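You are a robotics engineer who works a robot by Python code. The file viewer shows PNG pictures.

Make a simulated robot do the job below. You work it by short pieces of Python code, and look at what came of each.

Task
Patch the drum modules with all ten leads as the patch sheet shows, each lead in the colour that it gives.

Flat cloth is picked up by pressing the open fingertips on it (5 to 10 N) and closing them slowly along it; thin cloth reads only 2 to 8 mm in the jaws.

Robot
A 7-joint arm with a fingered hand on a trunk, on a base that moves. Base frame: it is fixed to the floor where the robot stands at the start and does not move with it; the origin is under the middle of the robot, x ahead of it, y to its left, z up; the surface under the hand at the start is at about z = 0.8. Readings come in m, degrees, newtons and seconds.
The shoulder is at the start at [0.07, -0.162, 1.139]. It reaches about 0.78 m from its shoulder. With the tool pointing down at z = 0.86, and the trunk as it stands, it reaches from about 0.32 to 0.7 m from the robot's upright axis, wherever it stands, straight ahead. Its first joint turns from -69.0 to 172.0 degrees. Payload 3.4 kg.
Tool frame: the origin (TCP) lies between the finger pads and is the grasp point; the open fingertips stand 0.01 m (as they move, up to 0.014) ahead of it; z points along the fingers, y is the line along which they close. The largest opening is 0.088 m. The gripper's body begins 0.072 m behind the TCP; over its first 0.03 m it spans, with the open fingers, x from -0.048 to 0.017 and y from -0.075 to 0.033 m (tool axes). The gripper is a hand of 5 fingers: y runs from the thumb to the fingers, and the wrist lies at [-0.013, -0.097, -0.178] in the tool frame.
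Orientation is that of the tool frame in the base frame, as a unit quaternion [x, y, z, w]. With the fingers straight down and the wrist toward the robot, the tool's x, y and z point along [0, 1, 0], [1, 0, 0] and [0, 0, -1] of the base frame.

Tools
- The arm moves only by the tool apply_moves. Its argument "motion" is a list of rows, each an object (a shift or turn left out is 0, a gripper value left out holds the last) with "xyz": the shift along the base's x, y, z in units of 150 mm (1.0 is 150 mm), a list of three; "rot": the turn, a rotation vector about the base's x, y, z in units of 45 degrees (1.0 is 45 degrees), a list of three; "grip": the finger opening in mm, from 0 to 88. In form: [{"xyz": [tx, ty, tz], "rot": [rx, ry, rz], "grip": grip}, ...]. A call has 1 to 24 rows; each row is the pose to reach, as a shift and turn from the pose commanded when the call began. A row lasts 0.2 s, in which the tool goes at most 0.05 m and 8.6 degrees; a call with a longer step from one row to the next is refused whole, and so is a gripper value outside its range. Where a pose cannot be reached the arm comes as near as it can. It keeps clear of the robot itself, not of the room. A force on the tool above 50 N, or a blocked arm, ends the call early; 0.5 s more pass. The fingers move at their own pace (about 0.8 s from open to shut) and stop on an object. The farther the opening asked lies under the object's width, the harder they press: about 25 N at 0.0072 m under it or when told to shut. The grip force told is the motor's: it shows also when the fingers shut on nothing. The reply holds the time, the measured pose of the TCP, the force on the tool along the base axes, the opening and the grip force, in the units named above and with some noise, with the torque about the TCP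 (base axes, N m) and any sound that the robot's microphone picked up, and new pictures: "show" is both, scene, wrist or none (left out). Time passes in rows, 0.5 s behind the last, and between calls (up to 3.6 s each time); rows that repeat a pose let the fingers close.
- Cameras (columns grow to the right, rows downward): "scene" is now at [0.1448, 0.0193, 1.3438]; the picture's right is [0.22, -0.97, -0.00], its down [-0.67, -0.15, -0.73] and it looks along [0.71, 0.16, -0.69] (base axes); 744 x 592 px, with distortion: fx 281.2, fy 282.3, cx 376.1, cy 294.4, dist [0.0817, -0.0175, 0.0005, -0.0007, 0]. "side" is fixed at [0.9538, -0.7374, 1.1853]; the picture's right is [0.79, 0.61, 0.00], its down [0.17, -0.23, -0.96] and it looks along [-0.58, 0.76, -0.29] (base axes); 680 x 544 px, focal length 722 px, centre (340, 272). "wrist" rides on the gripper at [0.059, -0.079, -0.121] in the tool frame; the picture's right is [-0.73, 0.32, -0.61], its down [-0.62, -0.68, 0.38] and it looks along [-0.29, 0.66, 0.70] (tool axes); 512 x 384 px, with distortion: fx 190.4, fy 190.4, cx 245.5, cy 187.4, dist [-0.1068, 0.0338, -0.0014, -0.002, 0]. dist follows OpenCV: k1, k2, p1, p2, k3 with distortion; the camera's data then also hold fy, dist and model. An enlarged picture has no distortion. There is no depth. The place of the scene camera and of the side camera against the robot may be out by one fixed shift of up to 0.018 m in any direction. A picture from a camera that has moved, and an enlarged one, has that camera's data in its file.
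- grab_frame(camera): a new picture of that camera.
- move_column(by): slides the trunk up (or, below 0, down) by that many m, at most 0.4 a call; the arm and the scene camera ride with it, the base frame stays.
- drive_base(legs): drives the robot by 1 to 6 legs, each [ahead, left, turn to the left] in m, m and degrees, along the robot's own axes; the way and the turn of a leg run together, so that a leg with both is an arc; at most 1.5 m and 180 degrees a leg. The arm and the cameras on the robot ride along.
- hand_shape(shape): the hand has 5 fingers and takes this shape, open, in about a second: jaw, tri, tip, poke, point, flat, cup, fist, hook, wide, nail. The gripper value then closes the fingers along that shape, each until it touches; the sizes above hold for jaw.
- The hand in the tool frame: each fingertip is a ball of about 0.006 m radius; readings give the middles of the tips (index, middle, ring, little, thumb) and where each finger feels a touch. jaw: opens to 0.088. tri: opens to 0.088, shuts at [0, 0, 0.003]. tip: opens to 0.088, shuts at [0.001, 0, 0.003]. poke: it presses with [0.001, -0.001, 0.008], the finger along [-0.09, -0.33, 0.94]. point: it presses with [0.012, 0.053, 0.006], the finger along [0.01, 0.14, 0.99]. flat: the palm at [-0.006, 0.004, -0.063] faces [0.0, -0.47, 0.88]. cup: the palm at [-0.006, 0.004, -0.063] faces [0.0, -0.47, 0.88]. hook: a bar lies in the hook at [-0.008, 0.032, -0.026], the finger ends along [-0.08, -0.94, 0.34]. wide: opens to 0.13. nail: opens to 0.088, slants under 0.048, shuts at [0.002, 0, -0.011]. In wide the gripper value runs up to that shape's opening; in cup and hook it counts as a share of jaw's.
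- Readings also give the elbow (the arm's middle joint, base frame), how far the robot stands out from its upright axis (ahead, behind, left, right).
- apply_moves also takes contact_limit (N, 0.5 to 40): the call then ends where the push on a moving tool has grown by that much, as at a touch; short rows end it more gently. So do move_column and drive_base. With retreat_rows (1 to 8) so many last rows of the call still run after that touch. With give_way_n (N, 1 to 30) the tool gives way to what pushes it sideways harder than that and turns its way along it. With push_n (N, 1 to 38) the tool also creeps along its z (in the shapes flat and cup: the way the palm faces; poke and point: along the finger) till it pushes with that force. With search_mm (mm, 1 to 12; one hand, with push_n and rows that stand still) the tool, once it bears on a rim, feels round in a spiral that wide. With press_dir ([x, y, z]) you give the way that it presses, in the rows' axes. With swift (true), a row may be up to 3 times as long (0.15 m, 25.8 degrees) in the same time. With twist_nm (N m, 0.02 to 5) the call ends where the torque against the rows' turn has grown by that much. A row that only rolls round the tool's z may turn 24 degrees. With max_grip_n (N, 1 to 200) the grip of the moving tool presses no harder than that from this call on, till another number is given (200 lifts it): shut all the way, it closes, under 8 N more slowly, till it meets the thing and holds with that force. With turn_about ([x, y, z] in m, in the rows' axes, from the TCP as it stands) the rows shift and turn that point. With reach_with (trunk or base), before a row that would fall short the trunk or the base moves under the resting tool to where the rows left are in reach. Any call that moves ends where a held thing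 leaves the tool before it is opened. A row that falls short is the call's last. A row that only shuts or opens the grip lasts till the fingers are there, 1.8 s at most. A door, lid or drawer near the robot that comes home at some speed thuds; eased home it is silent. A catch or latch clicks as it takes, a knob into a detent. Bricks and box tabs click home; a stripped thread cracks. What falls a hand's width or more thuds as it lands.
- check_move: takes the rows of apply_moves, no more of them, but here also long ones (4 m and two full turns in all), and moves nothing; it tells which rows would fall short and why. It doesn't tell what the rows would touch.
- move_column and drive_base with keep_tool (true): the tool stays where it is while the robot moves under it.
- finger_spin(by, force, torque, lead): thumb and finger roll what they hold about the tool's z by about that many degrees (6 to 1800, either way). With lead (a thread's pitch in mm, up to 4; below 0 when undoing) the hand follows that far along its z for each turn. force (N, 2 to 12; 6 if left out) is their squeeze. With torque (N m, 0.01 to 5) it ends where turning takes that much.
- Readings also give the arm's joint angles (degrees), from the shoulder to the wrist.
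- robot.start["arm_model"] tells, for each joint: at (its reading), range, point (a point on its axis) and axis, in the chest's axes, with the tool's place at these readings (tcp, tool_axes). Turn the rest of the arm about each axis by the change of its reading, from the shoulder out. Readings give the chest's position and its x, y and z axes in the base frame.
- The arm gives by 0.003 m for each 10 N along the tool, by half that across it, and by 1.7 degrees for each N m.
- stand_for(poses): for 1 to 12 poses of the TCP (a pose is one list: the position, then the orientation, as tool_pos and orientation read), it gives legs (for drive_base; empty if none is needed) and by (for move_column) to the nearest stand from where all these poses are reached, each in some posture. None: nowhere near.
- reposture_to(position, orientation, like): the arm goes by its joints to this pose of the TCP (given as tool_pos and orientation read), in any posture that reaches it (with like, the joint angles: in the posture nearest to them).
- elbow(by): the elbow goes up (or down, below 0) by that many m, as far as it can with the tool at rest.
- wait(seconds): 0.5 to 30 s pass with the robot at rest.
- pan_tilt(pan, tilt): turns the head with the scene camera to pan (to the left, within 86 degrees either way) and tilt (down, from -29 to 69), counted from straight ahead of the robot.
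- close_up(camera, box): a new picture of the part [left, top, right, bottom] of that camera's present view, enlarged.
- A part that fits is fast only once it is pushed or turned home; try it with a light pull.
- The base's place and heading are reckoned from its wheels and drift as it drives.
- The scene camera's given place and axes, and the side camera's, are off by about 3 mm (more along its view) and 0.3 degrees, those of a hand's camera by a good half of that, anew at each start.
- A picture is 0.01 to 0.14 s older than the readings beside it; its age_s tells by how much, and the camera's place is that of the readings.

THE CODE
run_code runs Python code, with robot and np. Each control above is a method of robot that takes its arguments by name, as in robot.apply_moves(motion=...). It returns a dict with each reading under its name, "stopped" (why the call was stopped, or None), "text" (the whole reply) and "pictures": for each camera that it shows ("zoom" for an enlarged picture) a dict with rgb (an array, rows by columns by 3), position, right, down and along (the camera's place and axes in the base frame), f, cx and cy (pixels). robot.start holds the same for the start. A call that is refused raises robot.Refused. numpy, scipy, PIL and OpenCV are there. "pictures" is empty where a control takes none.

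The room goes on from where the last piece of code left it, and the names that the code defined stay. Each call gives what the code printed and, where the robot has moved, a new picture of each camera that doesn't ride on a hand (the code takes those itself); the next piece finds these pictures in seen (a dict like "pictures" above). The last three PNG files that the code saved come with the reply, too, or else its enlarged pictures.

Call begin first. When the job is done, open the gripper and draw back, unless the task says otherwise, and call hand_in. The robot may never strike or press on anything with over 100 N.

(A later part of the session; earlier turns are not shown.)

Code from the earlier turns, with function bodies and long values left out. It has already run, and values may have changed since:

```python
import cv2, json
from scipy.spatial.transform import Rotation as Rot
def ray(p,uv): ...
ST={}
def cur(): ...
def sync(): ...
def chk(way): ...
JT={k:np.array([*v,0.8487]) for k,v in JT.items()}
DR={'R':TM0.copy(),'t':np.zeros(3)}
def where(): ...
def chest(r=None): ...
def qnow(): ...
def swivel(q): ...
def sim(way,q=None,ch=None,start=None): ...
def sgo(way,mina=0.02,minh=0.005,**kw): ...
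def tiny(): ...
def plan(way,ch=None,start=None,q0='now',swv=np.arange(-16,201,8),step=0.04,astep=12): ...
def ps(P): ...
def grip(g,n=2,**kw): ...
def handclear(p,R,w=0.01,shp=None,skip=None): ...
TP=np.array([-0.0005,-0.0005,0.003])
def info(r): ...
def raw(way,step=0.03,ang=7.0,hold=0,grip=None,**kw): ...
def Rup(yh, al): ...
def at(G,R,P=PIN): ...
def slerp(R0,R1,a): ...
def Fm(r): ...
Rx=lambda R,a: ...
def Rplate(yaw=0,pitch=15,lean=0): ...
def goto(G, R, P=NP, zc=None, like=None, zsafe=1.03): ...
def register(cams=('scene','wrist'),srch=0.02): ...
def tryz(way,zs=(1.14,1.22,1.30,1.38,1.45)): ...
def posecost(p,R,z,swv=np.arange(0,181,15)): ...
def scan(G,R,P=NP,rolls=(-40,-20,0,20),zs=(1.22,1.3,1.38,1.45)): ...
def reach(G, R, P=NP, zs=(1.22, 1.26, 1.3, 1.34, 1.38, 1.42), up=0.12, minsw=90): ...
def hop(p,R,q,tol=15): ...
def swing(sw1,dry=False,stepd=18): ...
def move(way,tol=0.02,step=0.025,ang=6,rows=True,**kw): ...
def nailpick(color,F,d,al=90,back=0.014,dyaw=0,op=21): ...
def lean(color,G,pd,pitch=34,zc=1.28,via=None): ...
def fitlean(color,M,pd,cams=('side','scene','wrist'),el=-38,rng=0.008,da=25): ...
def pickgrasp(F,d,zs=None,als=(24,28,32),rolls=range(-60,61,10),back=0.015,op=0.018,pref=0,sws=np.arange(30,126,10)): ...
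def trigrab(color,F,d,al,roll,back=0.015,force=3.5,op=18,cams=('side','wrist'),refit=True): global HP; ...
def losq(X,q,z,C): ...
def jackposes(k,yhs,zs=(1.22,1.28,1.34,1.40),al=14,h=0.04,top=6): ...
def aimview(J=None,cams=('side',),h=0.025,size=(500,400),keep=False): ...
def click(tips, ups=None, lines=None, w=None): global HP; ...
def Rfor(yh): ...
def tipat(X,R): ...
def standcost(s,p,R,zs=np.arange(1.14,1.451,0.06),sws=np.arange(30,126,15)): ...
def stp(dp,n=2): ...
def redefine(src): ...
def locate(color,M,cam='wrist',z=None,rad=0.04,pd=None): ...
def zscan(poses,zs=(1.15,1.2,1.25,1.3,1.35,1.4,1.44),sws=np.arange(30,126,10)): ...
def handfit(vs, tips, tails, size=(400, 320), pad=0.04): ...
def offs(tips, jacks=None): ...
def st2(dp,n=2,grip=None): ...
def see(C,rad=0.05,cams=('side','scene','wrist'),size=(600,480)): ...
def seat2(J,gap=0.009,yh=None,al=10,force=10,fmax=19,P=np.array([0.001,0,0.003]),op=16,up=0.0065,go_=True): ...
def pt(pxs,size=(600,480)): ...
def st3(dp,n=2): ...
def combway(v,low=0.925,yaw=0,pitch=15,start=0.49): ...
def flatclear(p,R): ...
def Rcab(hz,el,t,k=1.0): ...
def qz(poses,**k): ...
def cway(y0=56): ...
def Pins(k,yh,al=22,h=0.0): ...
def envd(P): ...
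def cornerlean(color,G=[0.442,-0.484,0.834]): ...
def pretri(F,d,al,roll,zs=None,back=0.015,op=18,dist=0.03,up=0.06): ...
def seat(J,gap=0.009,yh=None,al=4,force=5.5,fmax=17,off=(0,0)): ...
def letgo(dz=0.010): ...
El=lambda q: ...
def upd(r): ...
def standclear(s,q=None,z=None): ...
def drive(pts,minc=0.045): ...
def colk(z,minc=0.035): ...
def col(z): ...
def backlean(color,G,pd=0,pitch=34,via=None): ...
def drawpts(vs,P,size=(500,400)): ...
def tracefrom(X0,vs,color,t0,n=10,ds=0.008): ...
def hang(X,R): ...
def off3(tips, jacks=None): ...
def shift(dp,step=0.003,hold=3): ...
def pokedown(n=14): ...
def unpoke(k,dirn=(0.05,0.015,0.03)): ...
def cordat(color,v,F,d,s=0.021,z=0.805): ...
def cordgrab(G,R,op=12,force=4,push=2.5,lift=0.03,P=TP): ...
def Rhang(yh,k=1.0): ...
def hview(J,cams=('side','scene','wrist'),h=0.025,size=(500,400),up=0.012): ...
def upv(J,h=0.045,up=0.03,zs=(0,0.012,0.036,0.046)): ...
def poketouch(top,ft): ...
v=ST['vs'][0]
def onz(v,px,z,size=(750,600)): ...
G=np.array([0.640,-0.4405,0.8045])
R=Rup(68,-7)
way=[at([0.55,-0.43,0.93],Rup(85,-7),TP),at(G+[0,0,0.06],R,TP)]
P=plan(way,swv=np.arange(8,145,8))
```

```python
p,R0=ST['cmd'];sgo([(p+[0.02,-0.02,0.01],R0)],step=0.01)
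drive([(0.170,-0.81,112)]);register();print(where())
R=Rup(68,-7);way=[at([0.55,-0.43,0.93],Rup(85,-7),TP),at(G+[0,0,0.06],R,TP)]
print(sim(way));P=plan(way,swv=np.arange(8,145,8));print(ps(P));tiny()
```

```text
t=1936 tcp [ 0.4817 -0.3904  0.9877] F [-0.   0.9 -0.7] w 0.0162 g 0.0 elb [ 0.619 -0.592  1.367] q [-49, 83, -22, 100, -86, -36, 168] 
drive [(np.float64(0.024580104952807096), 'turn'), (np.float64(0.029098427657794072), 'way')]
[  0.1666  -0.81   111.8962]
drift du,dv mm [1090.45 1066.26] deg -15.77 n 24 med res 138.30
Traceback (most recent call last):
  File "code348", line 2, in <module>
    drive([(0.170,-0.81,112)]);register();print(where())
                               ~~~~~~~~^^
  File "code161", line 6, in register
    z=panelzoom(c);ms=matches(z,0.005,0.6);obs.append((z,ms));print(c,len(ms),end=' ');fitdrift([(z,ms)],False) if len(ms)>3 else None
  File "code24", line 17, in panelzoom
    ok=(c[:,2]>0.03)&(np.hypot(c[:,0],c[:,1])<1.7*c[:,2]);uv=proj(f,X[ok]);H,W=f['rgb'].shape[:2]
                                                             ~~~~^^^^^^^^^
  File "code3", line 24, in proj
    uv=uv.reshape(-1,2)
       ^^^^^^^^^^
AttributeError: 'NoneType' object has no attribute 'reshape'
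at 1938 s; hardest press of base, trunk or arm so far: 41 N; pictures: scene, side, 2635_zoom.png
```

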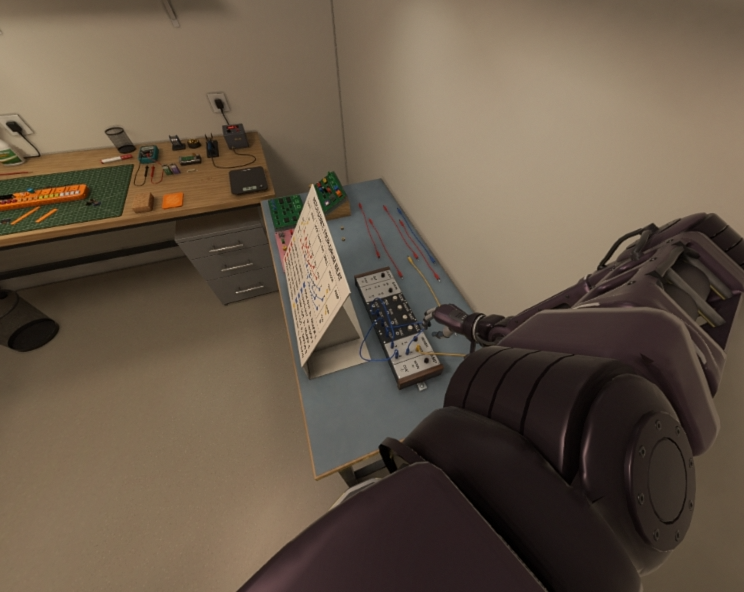

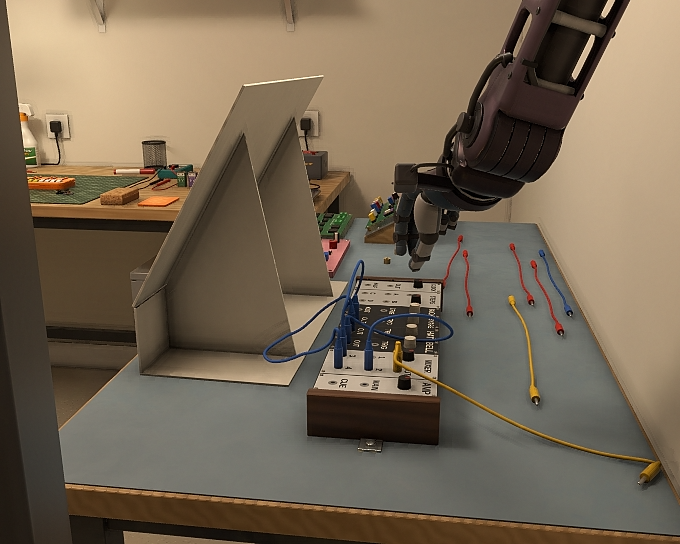

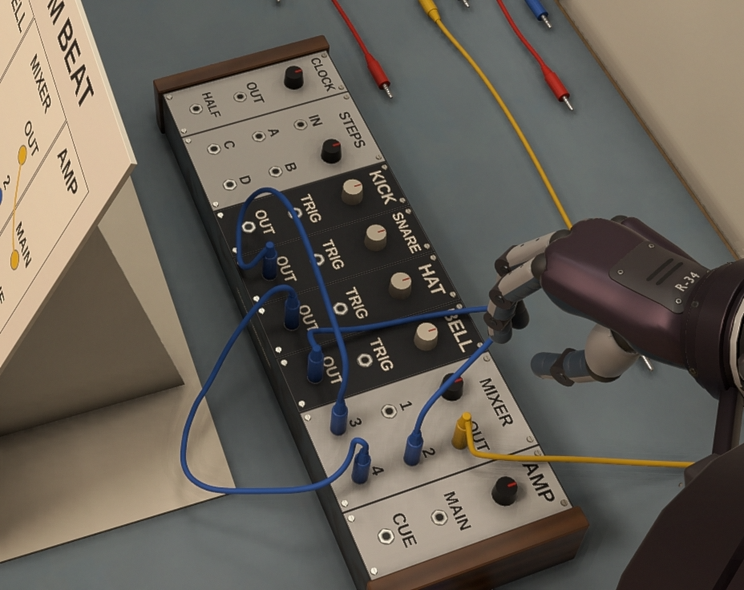

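```python
def onz(p,uv,z):
    v=np.atleast_2d(ray(p,uv));o=np.array(p['position'],float)
    P=o+v*((z-o[2])/v[:,2])[:,None]
    return P if len(P)>1 else P[0]
def pxz(v,px,z,size=(750,600)):
    H,W=v['rgb'].shape[:2];return onz(v,np.array(px,float)*[W/size[0],H/size[1]],z)
c_=np.array([0.4,-0.24,0.85]);Rr=Rot.from_rotvec([0,0,np.radians(-15.77)]).as_matrix()
DR.update({'R':Rr.T@DR['R'],'t':Rr.T@(DR['t']-c_-np.array([1.09045,1.06626,0]))+c_});sync();print(where())
FUN={k:v for k,v in globals().items() if callable(v) and getattr(v,'__code__',None) is not None and v.__code__.co_filename.startswith('code') and k!='f'}
DR0=dict(DR)
register();print(where(),cur()[0]);tiny()
```

```text
[  0.1665  -0.81   111.8936]
drift du,dv mm [-0.51  0.53] deg 0.03 n 24 med res 0.03
scene 24 drift du,dv mm [ 0.01 -0.  ] deg 0.00 n 24 med res 0.02
wrist 13 drift du,dv mm [0.32 1.71] deg 0.11 n 13 med res 0.21
drift du,dv mm [0.11 0.17] deg 0.04 n 37 med res 0.19
[  0.1668  -0.8096 111.9655] [ 0.444  -0.3907  0.9881]
at 1938 s; hardest press of base, trunk or arm so far: 41 N; pictures: t.png
```

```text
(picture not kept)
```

```python
R=Rup(68,-7);way=[at([0.55,-0.43,0.93],Rup(85,-7),TP),at(G+[0,0,0.06],R,TP)]
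print(sim(way),sim(way+[at(G,R,TP)]));P=plan(way,swv=np.arange(8,145,8));print(ps(P))
zscan([at(G,R,TP),way[-1],at(JT['M_O']+[0,0,0.09],R,TP),at(JT['MAIN']+[0,0,0.09],R,TP)],zs=(1.3,1.35,1.42),sws=np.arange(20,140,10))
```

```text
{'q': array([-31.,  64., -29.,  66., -26., -20., 128.]), 'arm': 0.057, 'hand': 0.022, 'marg': 9, 'err': 0.0, 'jump': 10, 'sw': 141} {'q': array([-18.,  46., -19.,  40., -46.,  -5., 126.]), 'arm': 0.057, 'hand': 0.022, 'marg': 9, 'err': 0.0, 'jump': 12, 'sw': 117}
{'ok': True, 'cost': 5.4, 'arm': 0.055, 'hand': 0.022, 'self': 0.165, 'marg': 6, 'jump': 18, 'q0': array([-60.,  76.,  -5., 100., -75., -27., 156.]), 'q1': array([-33.,  62., -23.,  66., -22., -18., 120.])}
0.42 1.42 130 [-15, 50, -34, 41, -57, -9, 149] marg 9 arm 0.07
1.55 1.35 120 [-40, 55, -3, 70, -3, -18, 87] marg 4 arm 0.063
at 1938 s; hardest press of base, trunk or arm so far: 41 N; pictures: none, as the robot has not moved
```

```python
move(way);see(G,0.05,cams=('side','wrist'),size=(750,600));drawpts(ST['vs'],G,(750,600))
```

```text
planner
t=1941 tcp [ 0.64   -0.4385  0.8677] F [ 0.3  0.2 -0.5] w 0.0162 g 0.1 elb [ 0.562 -0.651  1.276] q [-35, 61, -19, 67, -19, -18, 115]
at 1941 s; hardest press of base, trunk or arm so far: 41 N; pictures: scene, side, a.png
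```

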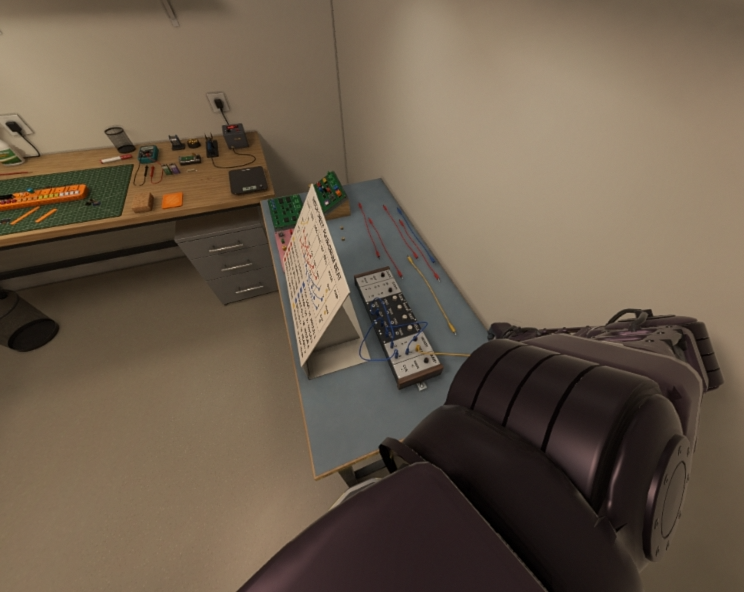

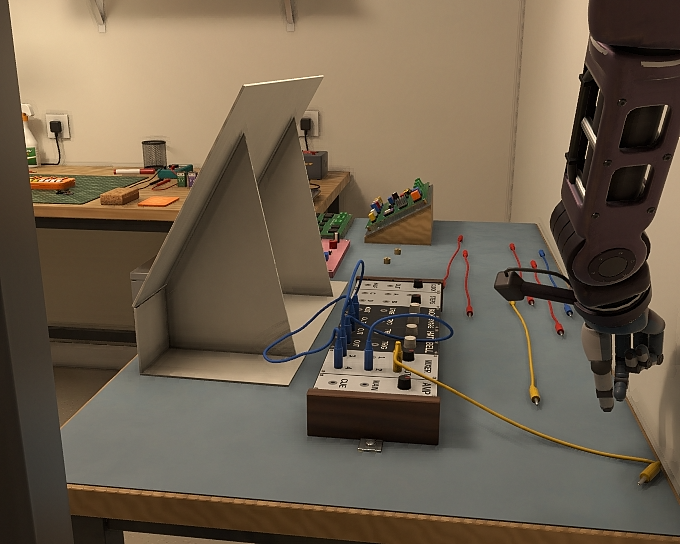

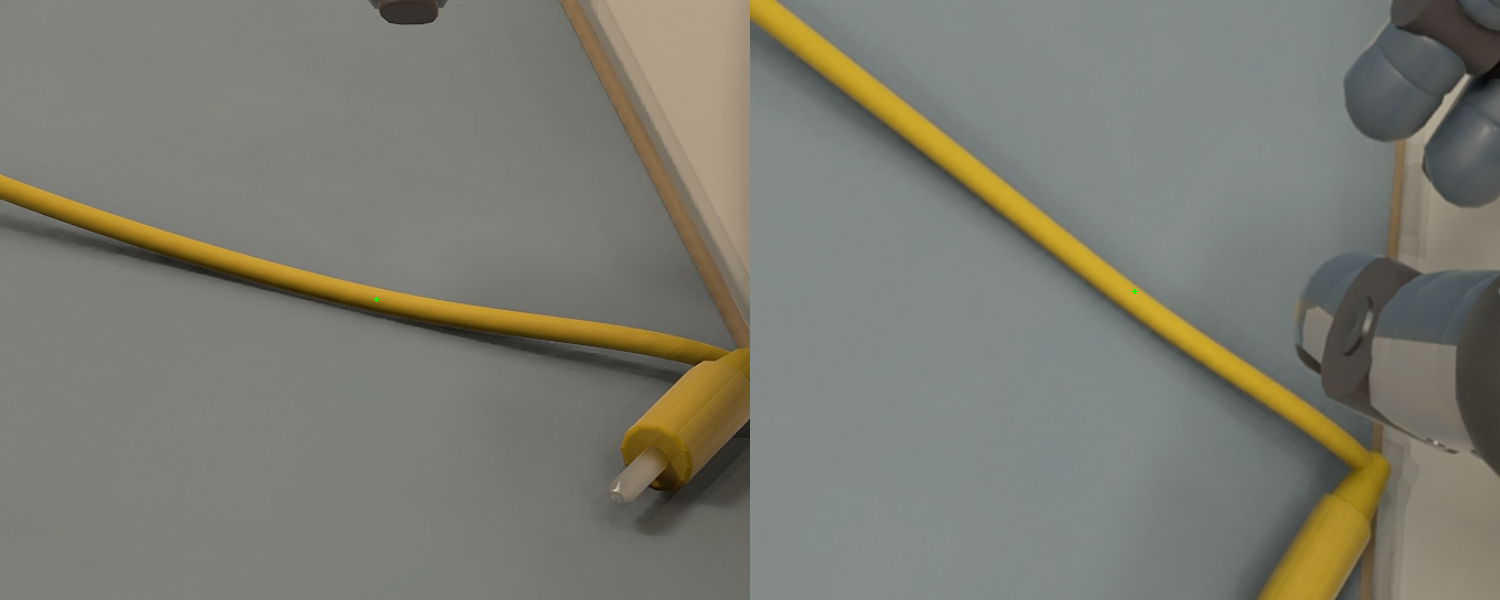

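```python
G=np.array([0.642,-0.4418,0.8045]);cordgrab(G,R)
p,R_=cur();see(p+[0.01,0,-0.015],0.06,cams=('side','wrist'),size=(750,600))
```

```text
touch [ 0.6421 -0.4424  0.8123] True
w 0.0000 g 4.1 F [1.4 0.6 3.4] tips [[7.5, 0.5, 3.4], [-7.8, 2.3, 2.3], [0.8, -4.9, 2.0]] touch [None, None, None]  
w 0.0000 g 3.5 F [ 1.3 -0.1  0.6] tips [[6.7, -1.1, 2.3], [-7.8, 2.3, 2.3], [0.0, -4.4, 1.7]] touch [None, None, None]
at 1948 s; hardest press of base, trunk or arm so far: 41 N; pictures: scene, side, a.png
```

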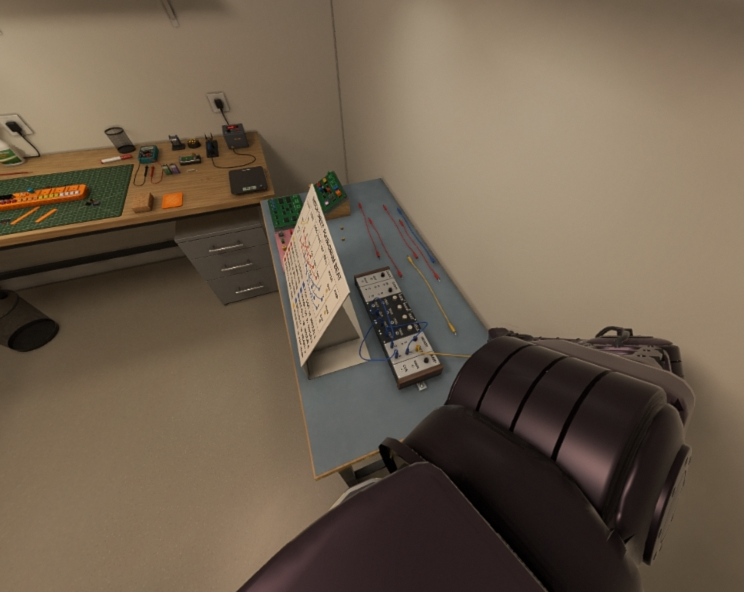

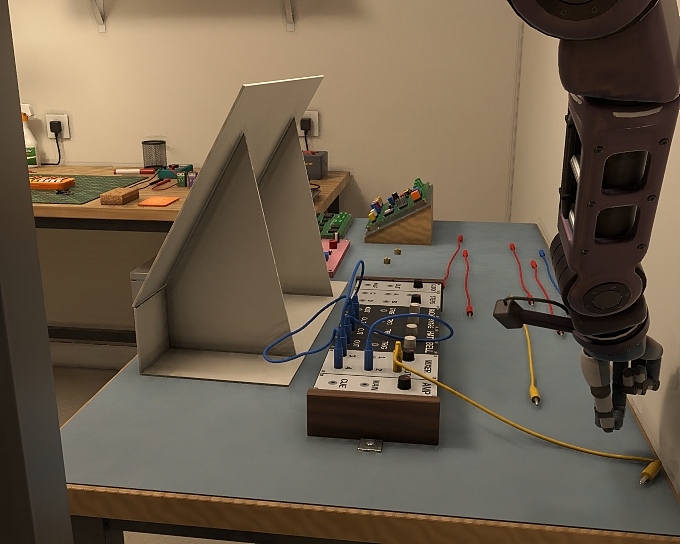

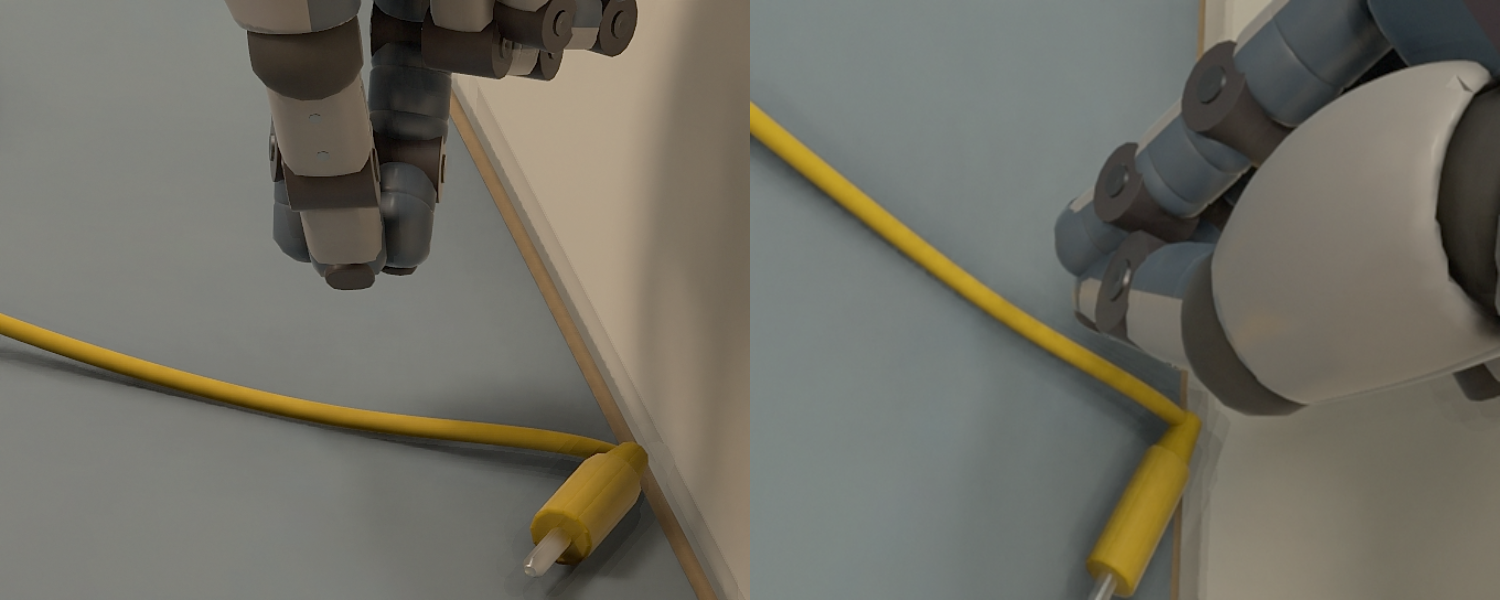

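```python
R=Rup(70,0);G=np.array([0.635,-0.4392,0.8045]);print(handclear(*at(G,R,TP),0.012,'tri'))
grip(12,3)
sgo([at(np.r_[G[:2],0.83],R,TP)],step=0.012,quiet=True,hold=1)
sgo([at(np.r_[G[:2],0.8135],R,TP)],step=0.006,quiet=True,minh=-0.003,hold=2);print(Fm(ST['r']))
for i in range(8):
    r=shift([0,0,-0.001],step=0.001,hold=2);p,Rm=cur();print((p+Rm@TP).round(4),Fm(r).round(1),[t is not None for t in r.get('touch') or []])
    if Fm(r)[2]>3: break
see(G,0.025,cams=('side','wrist'),size=(750,600))
```

```text
[(-4.5, 'mat', [0, -12, 3]), (13.2, 'wall', [-40, 16, -68]), (102.2, 'cheek', [62, -86, -128])]
[ 0.4009 -0.1477 -0.5402]
[ 0.635  -0.4396  0.8126] [ 0.1 -0.3 -0.3] []
[ 0.6343 -0.4382  0.811 ] [-0.3 -0.1  0.3] [True, False, False, False, False]
[ 0.6344 -0.4379  0.8106] [-0.7  0.4  2.9] [True, False, False, False, True]
[ 0.6346 -0.4376  0.8104] [-0.2 -0.4  4.5] [True, False, False, False, True]
at 1955 s; hardest press of base, trunk or arm so far: 41 N; pictures: scene, side, a.png
```

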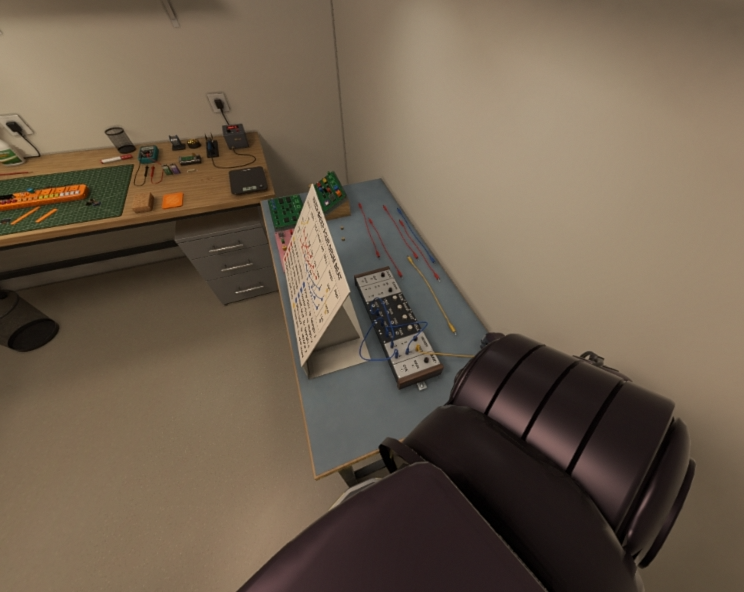

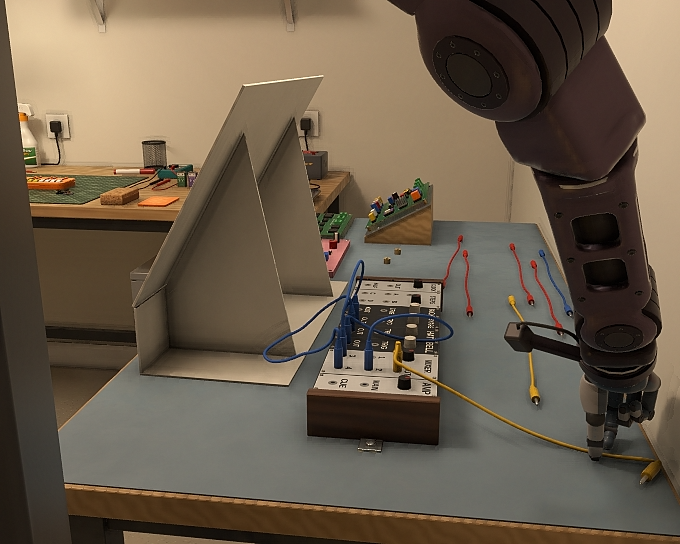

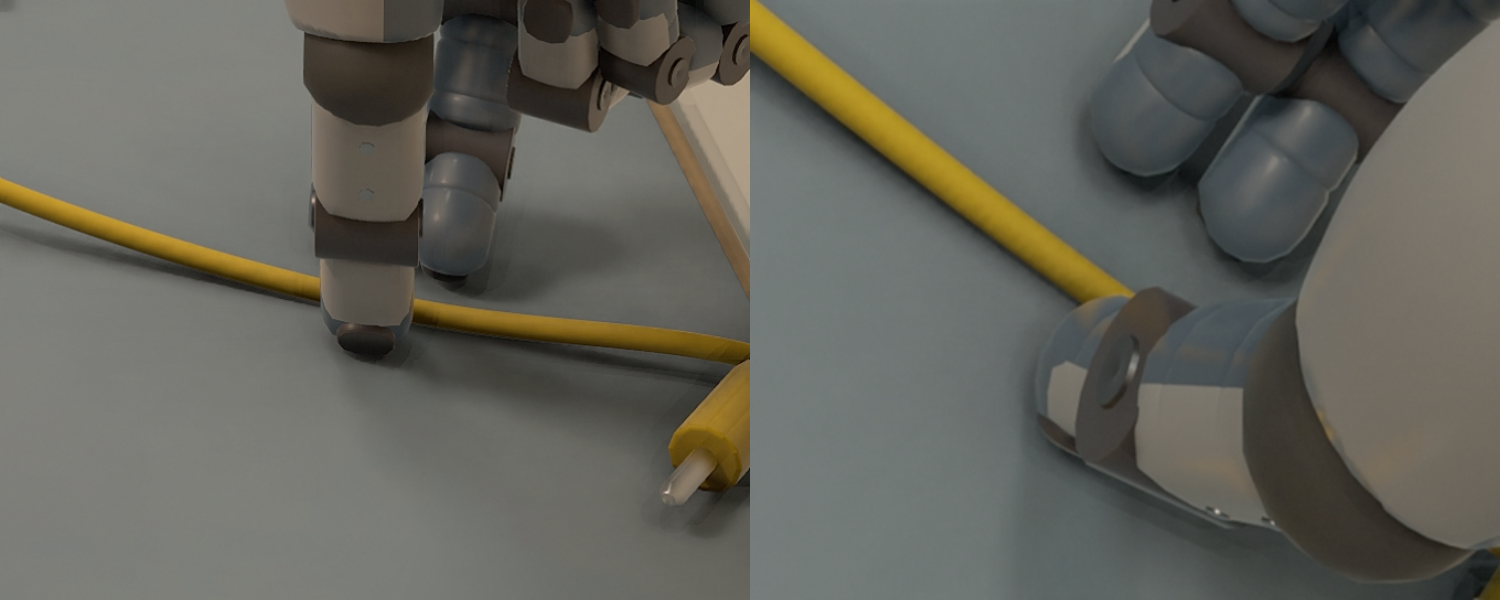

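```python
r=grip(0,6,max_grip_n=4,push_n=3,press_dir=[0,0,-1]);info(r);print(cur()[0]+R@TP)
see(G,0.025,cams=('side','wrist'),size=(750,600));a=cv2.imread('a.png')
p,R_=cur();r=raw([(p+[0,0,0.02],R_)],step=0.005,hold=1);info(r)
see(G+[0,0,0.01],0.035,cams=('side','wrist'),size=(750,600));b=cv2.imread('a.png');cv2.imwrite('a.png',np.vstack([a,b]))
```

```text
w 0.0000 g 4.2 F [ 0.8 -0.7  2.4] tips [[6.8, -1.3, 1.6], [-6.5, 2.1, 3.6], [-0.4, -3.0, 2.2]] touch [None, None, None]  
[ 0.6346 -0.4379  0.8109]
w 0.0000 g 3.9 F [-0.1 -0.1 -0.2] tips [[6.8, -1.3, 1.6], [-6.5, 2.1, 3.6], [0.0, -1.5, 3.3]] touch [None, None, None]
at 1959 s; hardest press of base, trunk or arm so far: 41 N; pictures: scene, side, a.png
```

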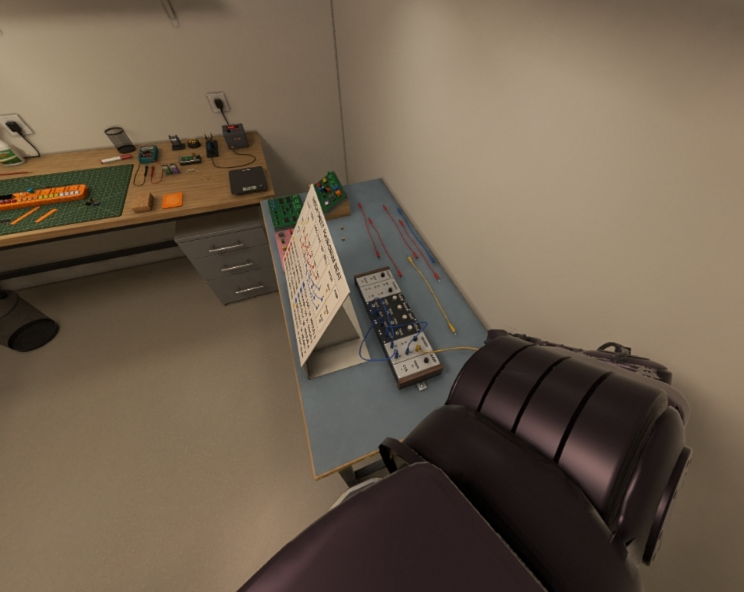

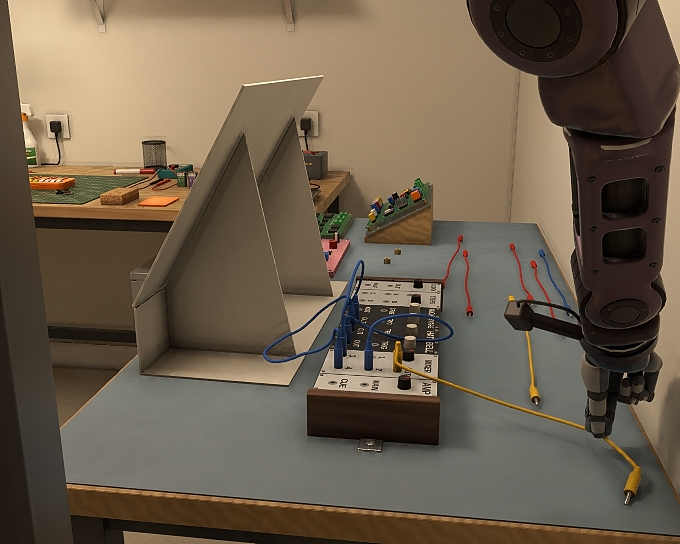

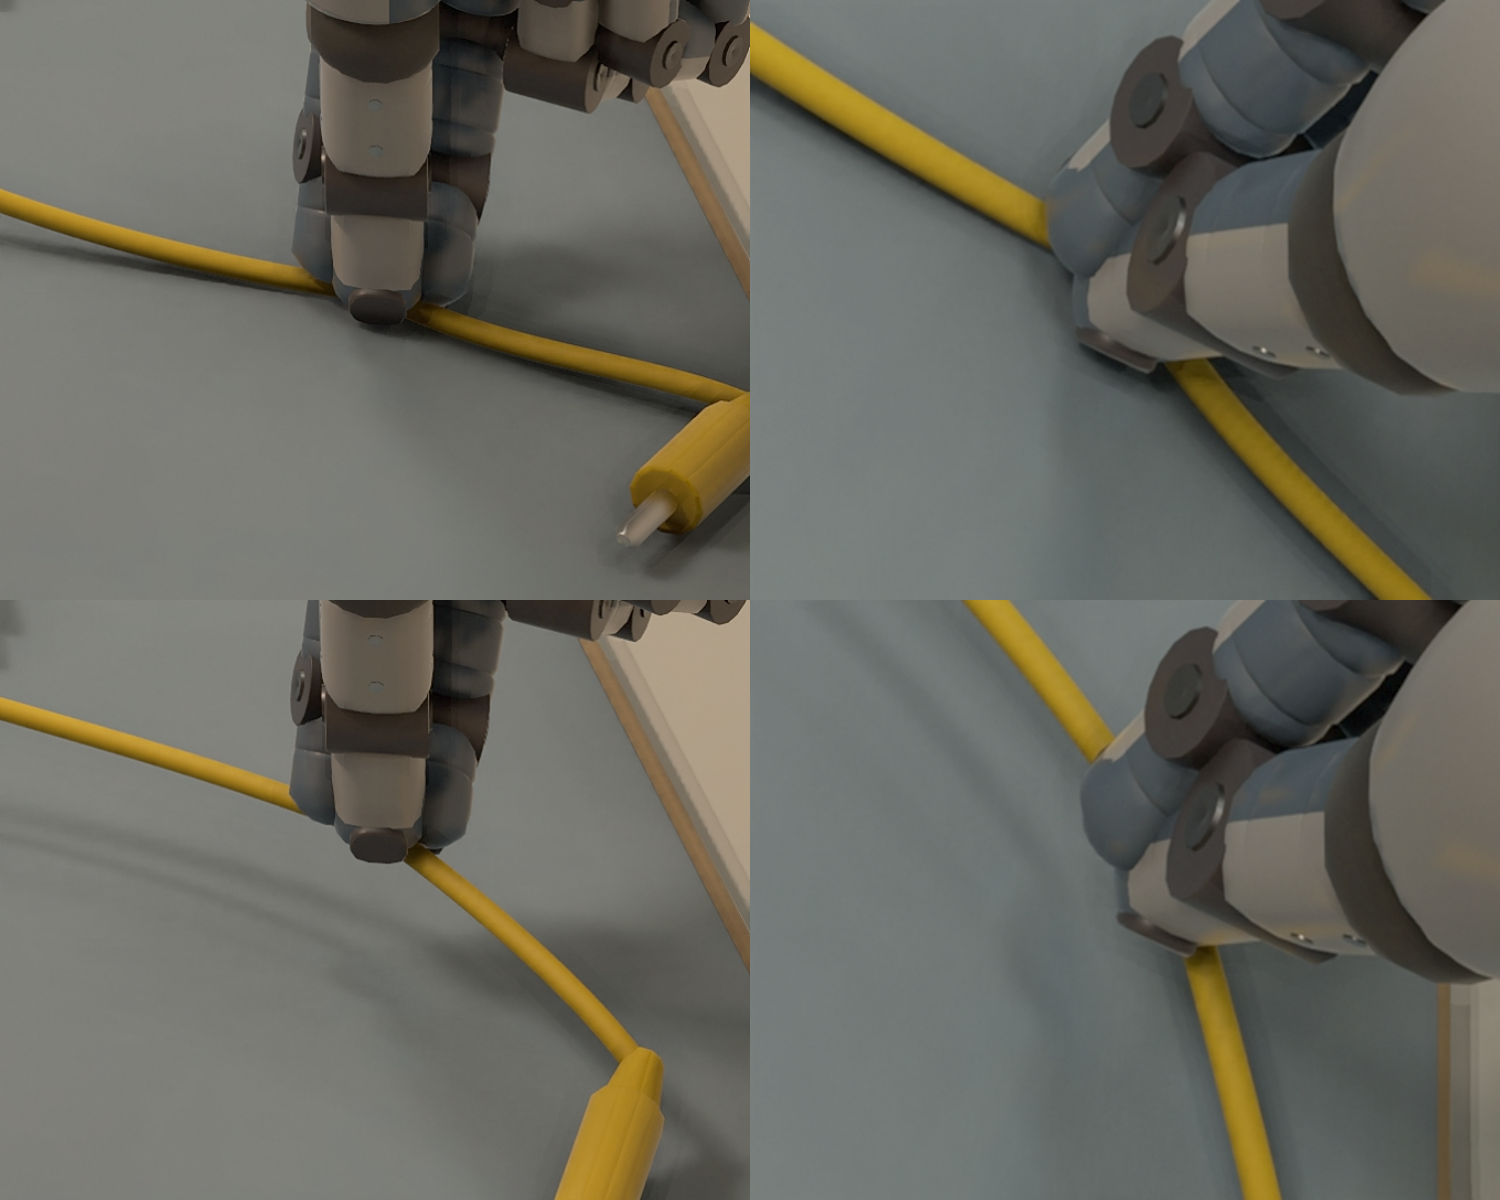

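```python
way=[at([0.60,-0.44,0.87],R,TP),at([0.55,-0.45,0.935],R,TP)];print(sim(way))
sgo(way,step=0.012,hold=3);p,R_=cur();see(p+[0.01,0,-0.05],0.08,size=(500,400))
```

```text
{'q': array([-63.,  69.,   2., 100., -16., -33., 120.]), 'arm': 0.054, 'hand': 0.038, 'marg': 3, 'err': 0.0, 'jump': 12, 'sw': 139}
t=1962 tcp [ 0.5487 -0.4503  0.939 ] F [-0.  -0.4 -0.1] w 0.0000 g 3.9 elb [ 0.588 -0.667  1.343] q [-63, 68, 2, 101, -16, -33, 119]
at 1962 s; hardest press of base, trunk or arm so far: 41 N; pictures: scene, side, a.png
```

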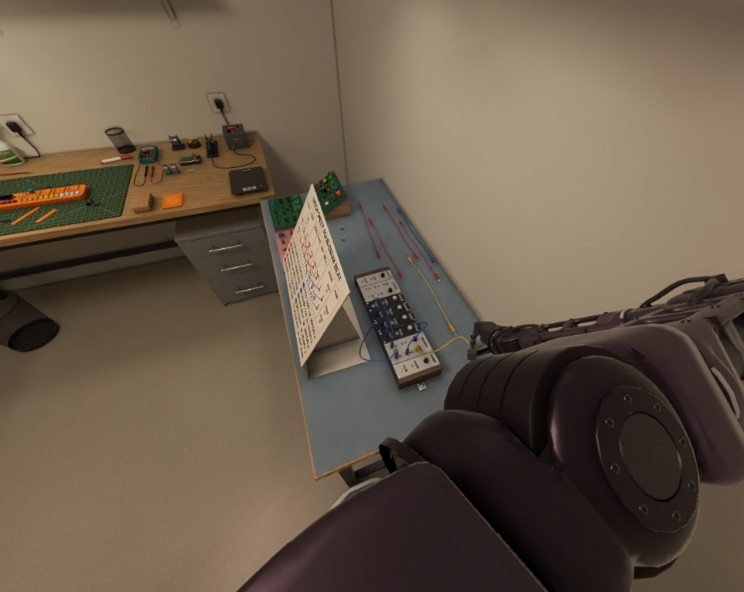

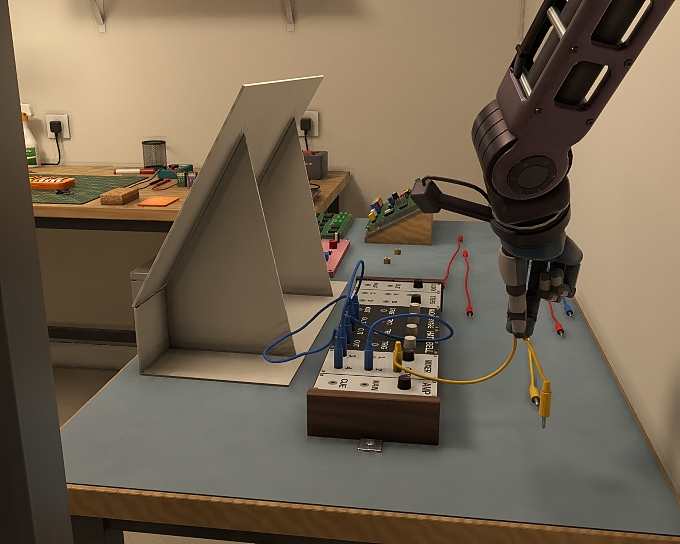

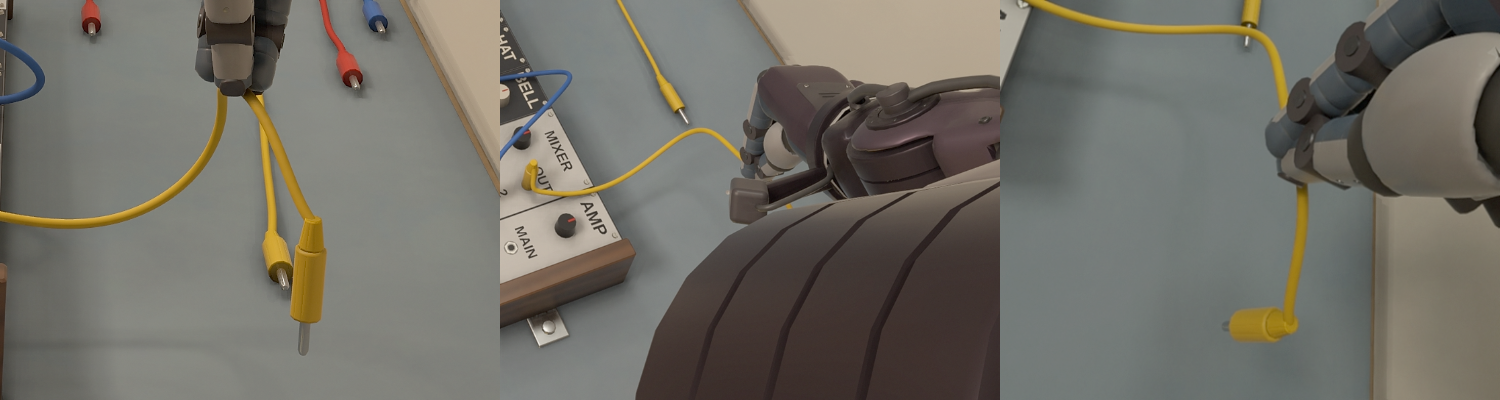

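```python
X,res=pt([(303,355),None,(1222,327)],(500,400));p,R_=cur();print(X,res,X-(p+R_@TP))
J=JT['MAIN']
for yh in (70,90,110):
    R2=Rup(yh,0);way=[at([0.49,-0.43,0.96],slerp(R,R2,0.5),TP),at([0.43,-0.39,0.96],R2,TP)]
    P=plan(way,swv=np.arange(8,145,8));print(yh,sim(way),ps(P))
```

```text
[ 0.5726 -0.489   0.8532] [1.3 1.3] [ 0.0236 -0.0381 -0.0828]
70 {'q': array([-31.,  68., -17., 113.,   2., -56., 101.]), 'arm': 0.054, 'hand': 0.124, 'marg': 3, 'err': 0.0, 'jump': 10, 'sw': 110} {'ok': True, 'cost': 2.2, 'arm': 0.056, 'hand': 0.134, 'self': 0.164, 'marg': 5, 'jump': 12, 'q0': array([-61.,  65.,   5., 107.,  -8., -38., 106.]), 'q1': array([-34.,  63., -11., 113.,   2., -56.,  95.])}
90 {'q': array([-36.,  75., -19., 110.,  -5., -38.,  98.]), 'arm': 0.053, 'hand': 0.124, 'marg': 2, 'err': 0.0, 'jump': 10, 'sw': 124} {'ok': True, 'cost': 2.8, 'arm': 0.055, 'hand': 0.134, 'self': 0.16, 'marg': 4, 'jump': 16, 'q0': array([-62.,  64.,   7., 106.,  -9., -34., 103.]), 'q1': array([-42.,  60.,   0., 110.,   8., -38.,  70.])}
110 {'q': array([-39.,  79., -18., 105., -12., -19.,  92.]), 'arm': 0.052, 'hand': 0.125, 'marg': 0, 'err': 0.0, 'jump': 13, 'sw': 131} {'ok': True, 'cost': 3.8, 'arm': 0.053, 'hand': 0.134, 'self': 0.163, 'marg': 2, 'jump': 20, 'q0': array([-63.,  64.,   9., 104.,  -9., -29.,  99.]), 'q1': array([-42.,  77., -13., 105.,  -7., -19.,  86.])}
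at 1962 s; hardest press of base, trunk or arm so far: 41 N; pictures: none, as the robot has not moved
```

```python
R2=Rup(75,0);way=[at([0.53,-0.44,0.975],R,TP),at([0.48,-0.42,0.975],R2,TP),at([0.44,-0.40,0.975],R2,TP)];print(sim(way),chk(way)[:200])
sgo(way,step=0.01,hold=3);p,R_=cur();see(p+[0.0,0,-0.06],0.1,size=(500,400))
```

```text
{'q': array([-45.,  61.,   2., 116.,   4., -52.,  85.]), 'arm': 0.054, 'hand': 0.114, 'marg': 0, 'err': 0.0, 'jump': 18, 'sw': 104} every row is in reach
fingertips at the last pose, as now bent (base frame): [[0.552, -0.129, 0.973], [0.564, -0.122, 0.971], [0.58, -0.125, 1.027], [0.59, -0.123, 1.032], [0.559, -0.128, 0.972]]
t=1966 tcp [ 0.4391 -0.4006  0.9793] F [ 0.7  0.5 -0.2] w 0.0000 g 3.8 elb [ 0.564 -0.684  1.277] q [-44, 56, 6, 117, 6, -52, 78]
at 1966 s; hardest press of base, trunk or arm so far: 41 N; pictures: scene, side, a.png
```

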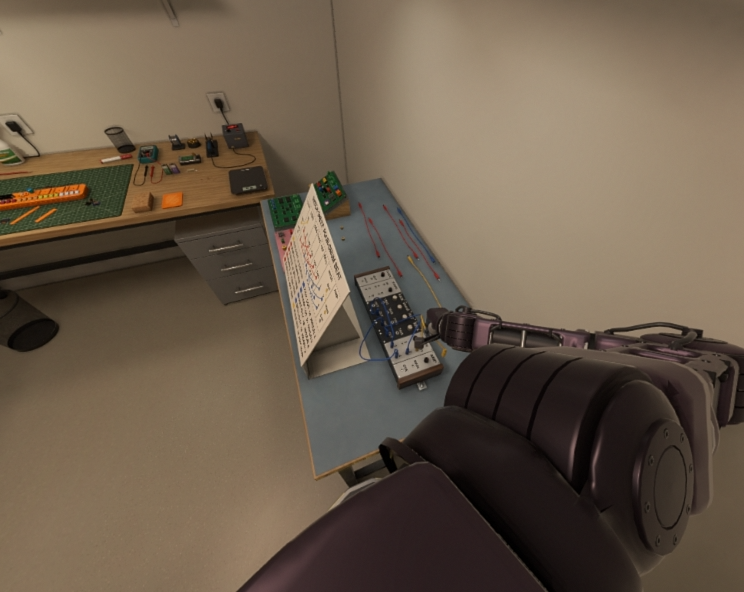

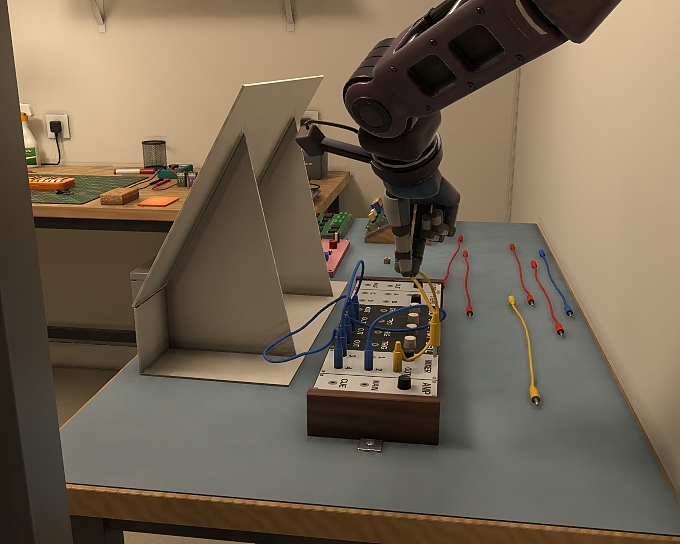

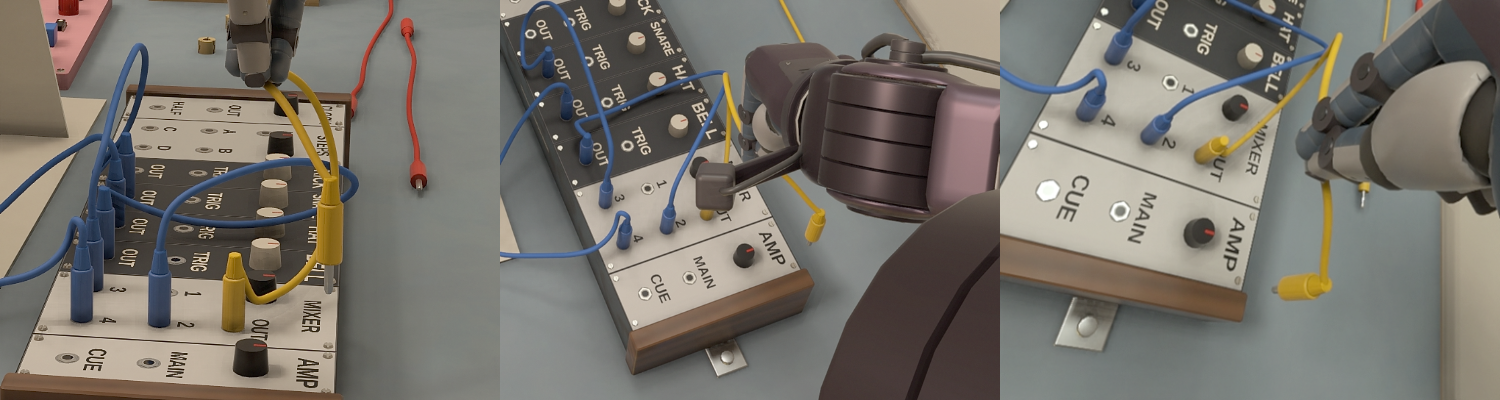

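```python
way=[at([0.47,-0.45,0.955],R2,TP),at([0.455,-0.485,0.945],R2,TP),at([0.425,-0.485,0.945],R2,TP)];print(sim(way),chk(way)[:200]);print(ps(plan(way,swv=np.arange(8,145,8))))
```

```text
{'q': array([-53.,  43.,   5., 121.,  -9., -50.,  79.]), 'arm': 0.074, 'hand': 0.14, 'marg': 9, 'err': 0.0, 'jump': 6, 'sw': 102} every row is in reach
fingertips at the last pose, as now bent (base frame): [[0.583, -0.21, 0.944], [0.595, -0.203, 0.942], [0.611, -0.205, 0.998], [0.621, -0.203, 1.003], [0.59, -0.208, 0.943]]
{'ok': True, 'cost': 1.2, 'arm': 0.083, 'hand': 0.14, 'self': 0.086, 'marg': 11, 'jump': 8, 'q0': array([-49.,  49.,  11., 116.,   5., -49.,  72.]), 'q1': array([-51.,  32.,  12., 121.,  -3., -49.,  62.])}
at 1966 s; hardest press of base, trunk or arm so far: 41 N; pictures: scene, side
```

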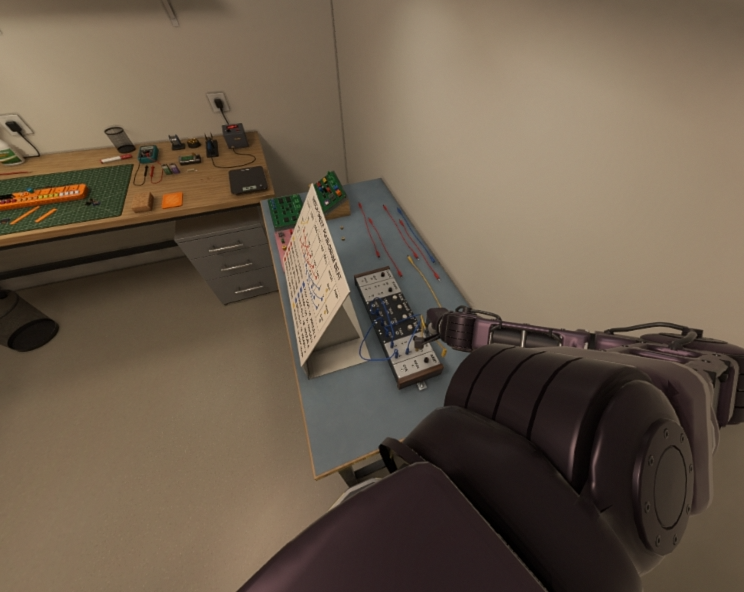

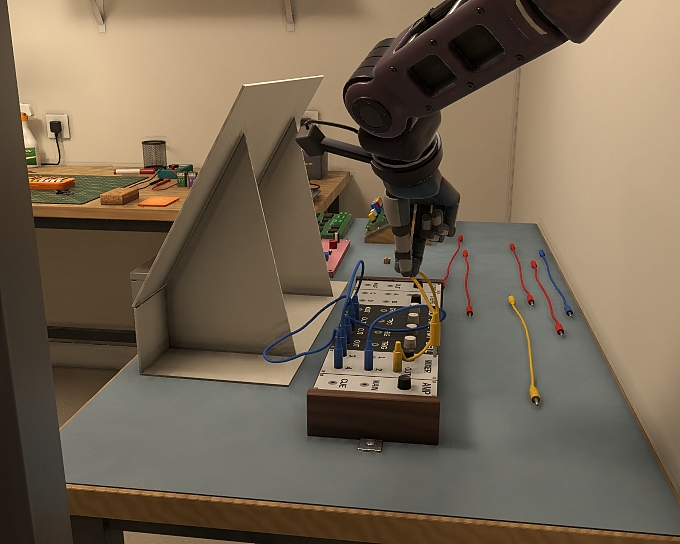

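```python
sgo(way,step=0.01,hold=3);p,R_=cur();see([0.43,-0.44,0.89],0.11,size=(500,400))
```

```text
t=1969 tcp [ 0.4244 -0.4847  0.9487] F [ 0.6 -0.2  0.5] w 0.0000 g 3.9 elb [ 0.544 -0.761  1.26 ] q [-53, 42, 5, 121, -10, -50, 79]
at 1970 s; hardest press of base, trunk or arm so far: 41 N; pictures: scene, side, a.png
```

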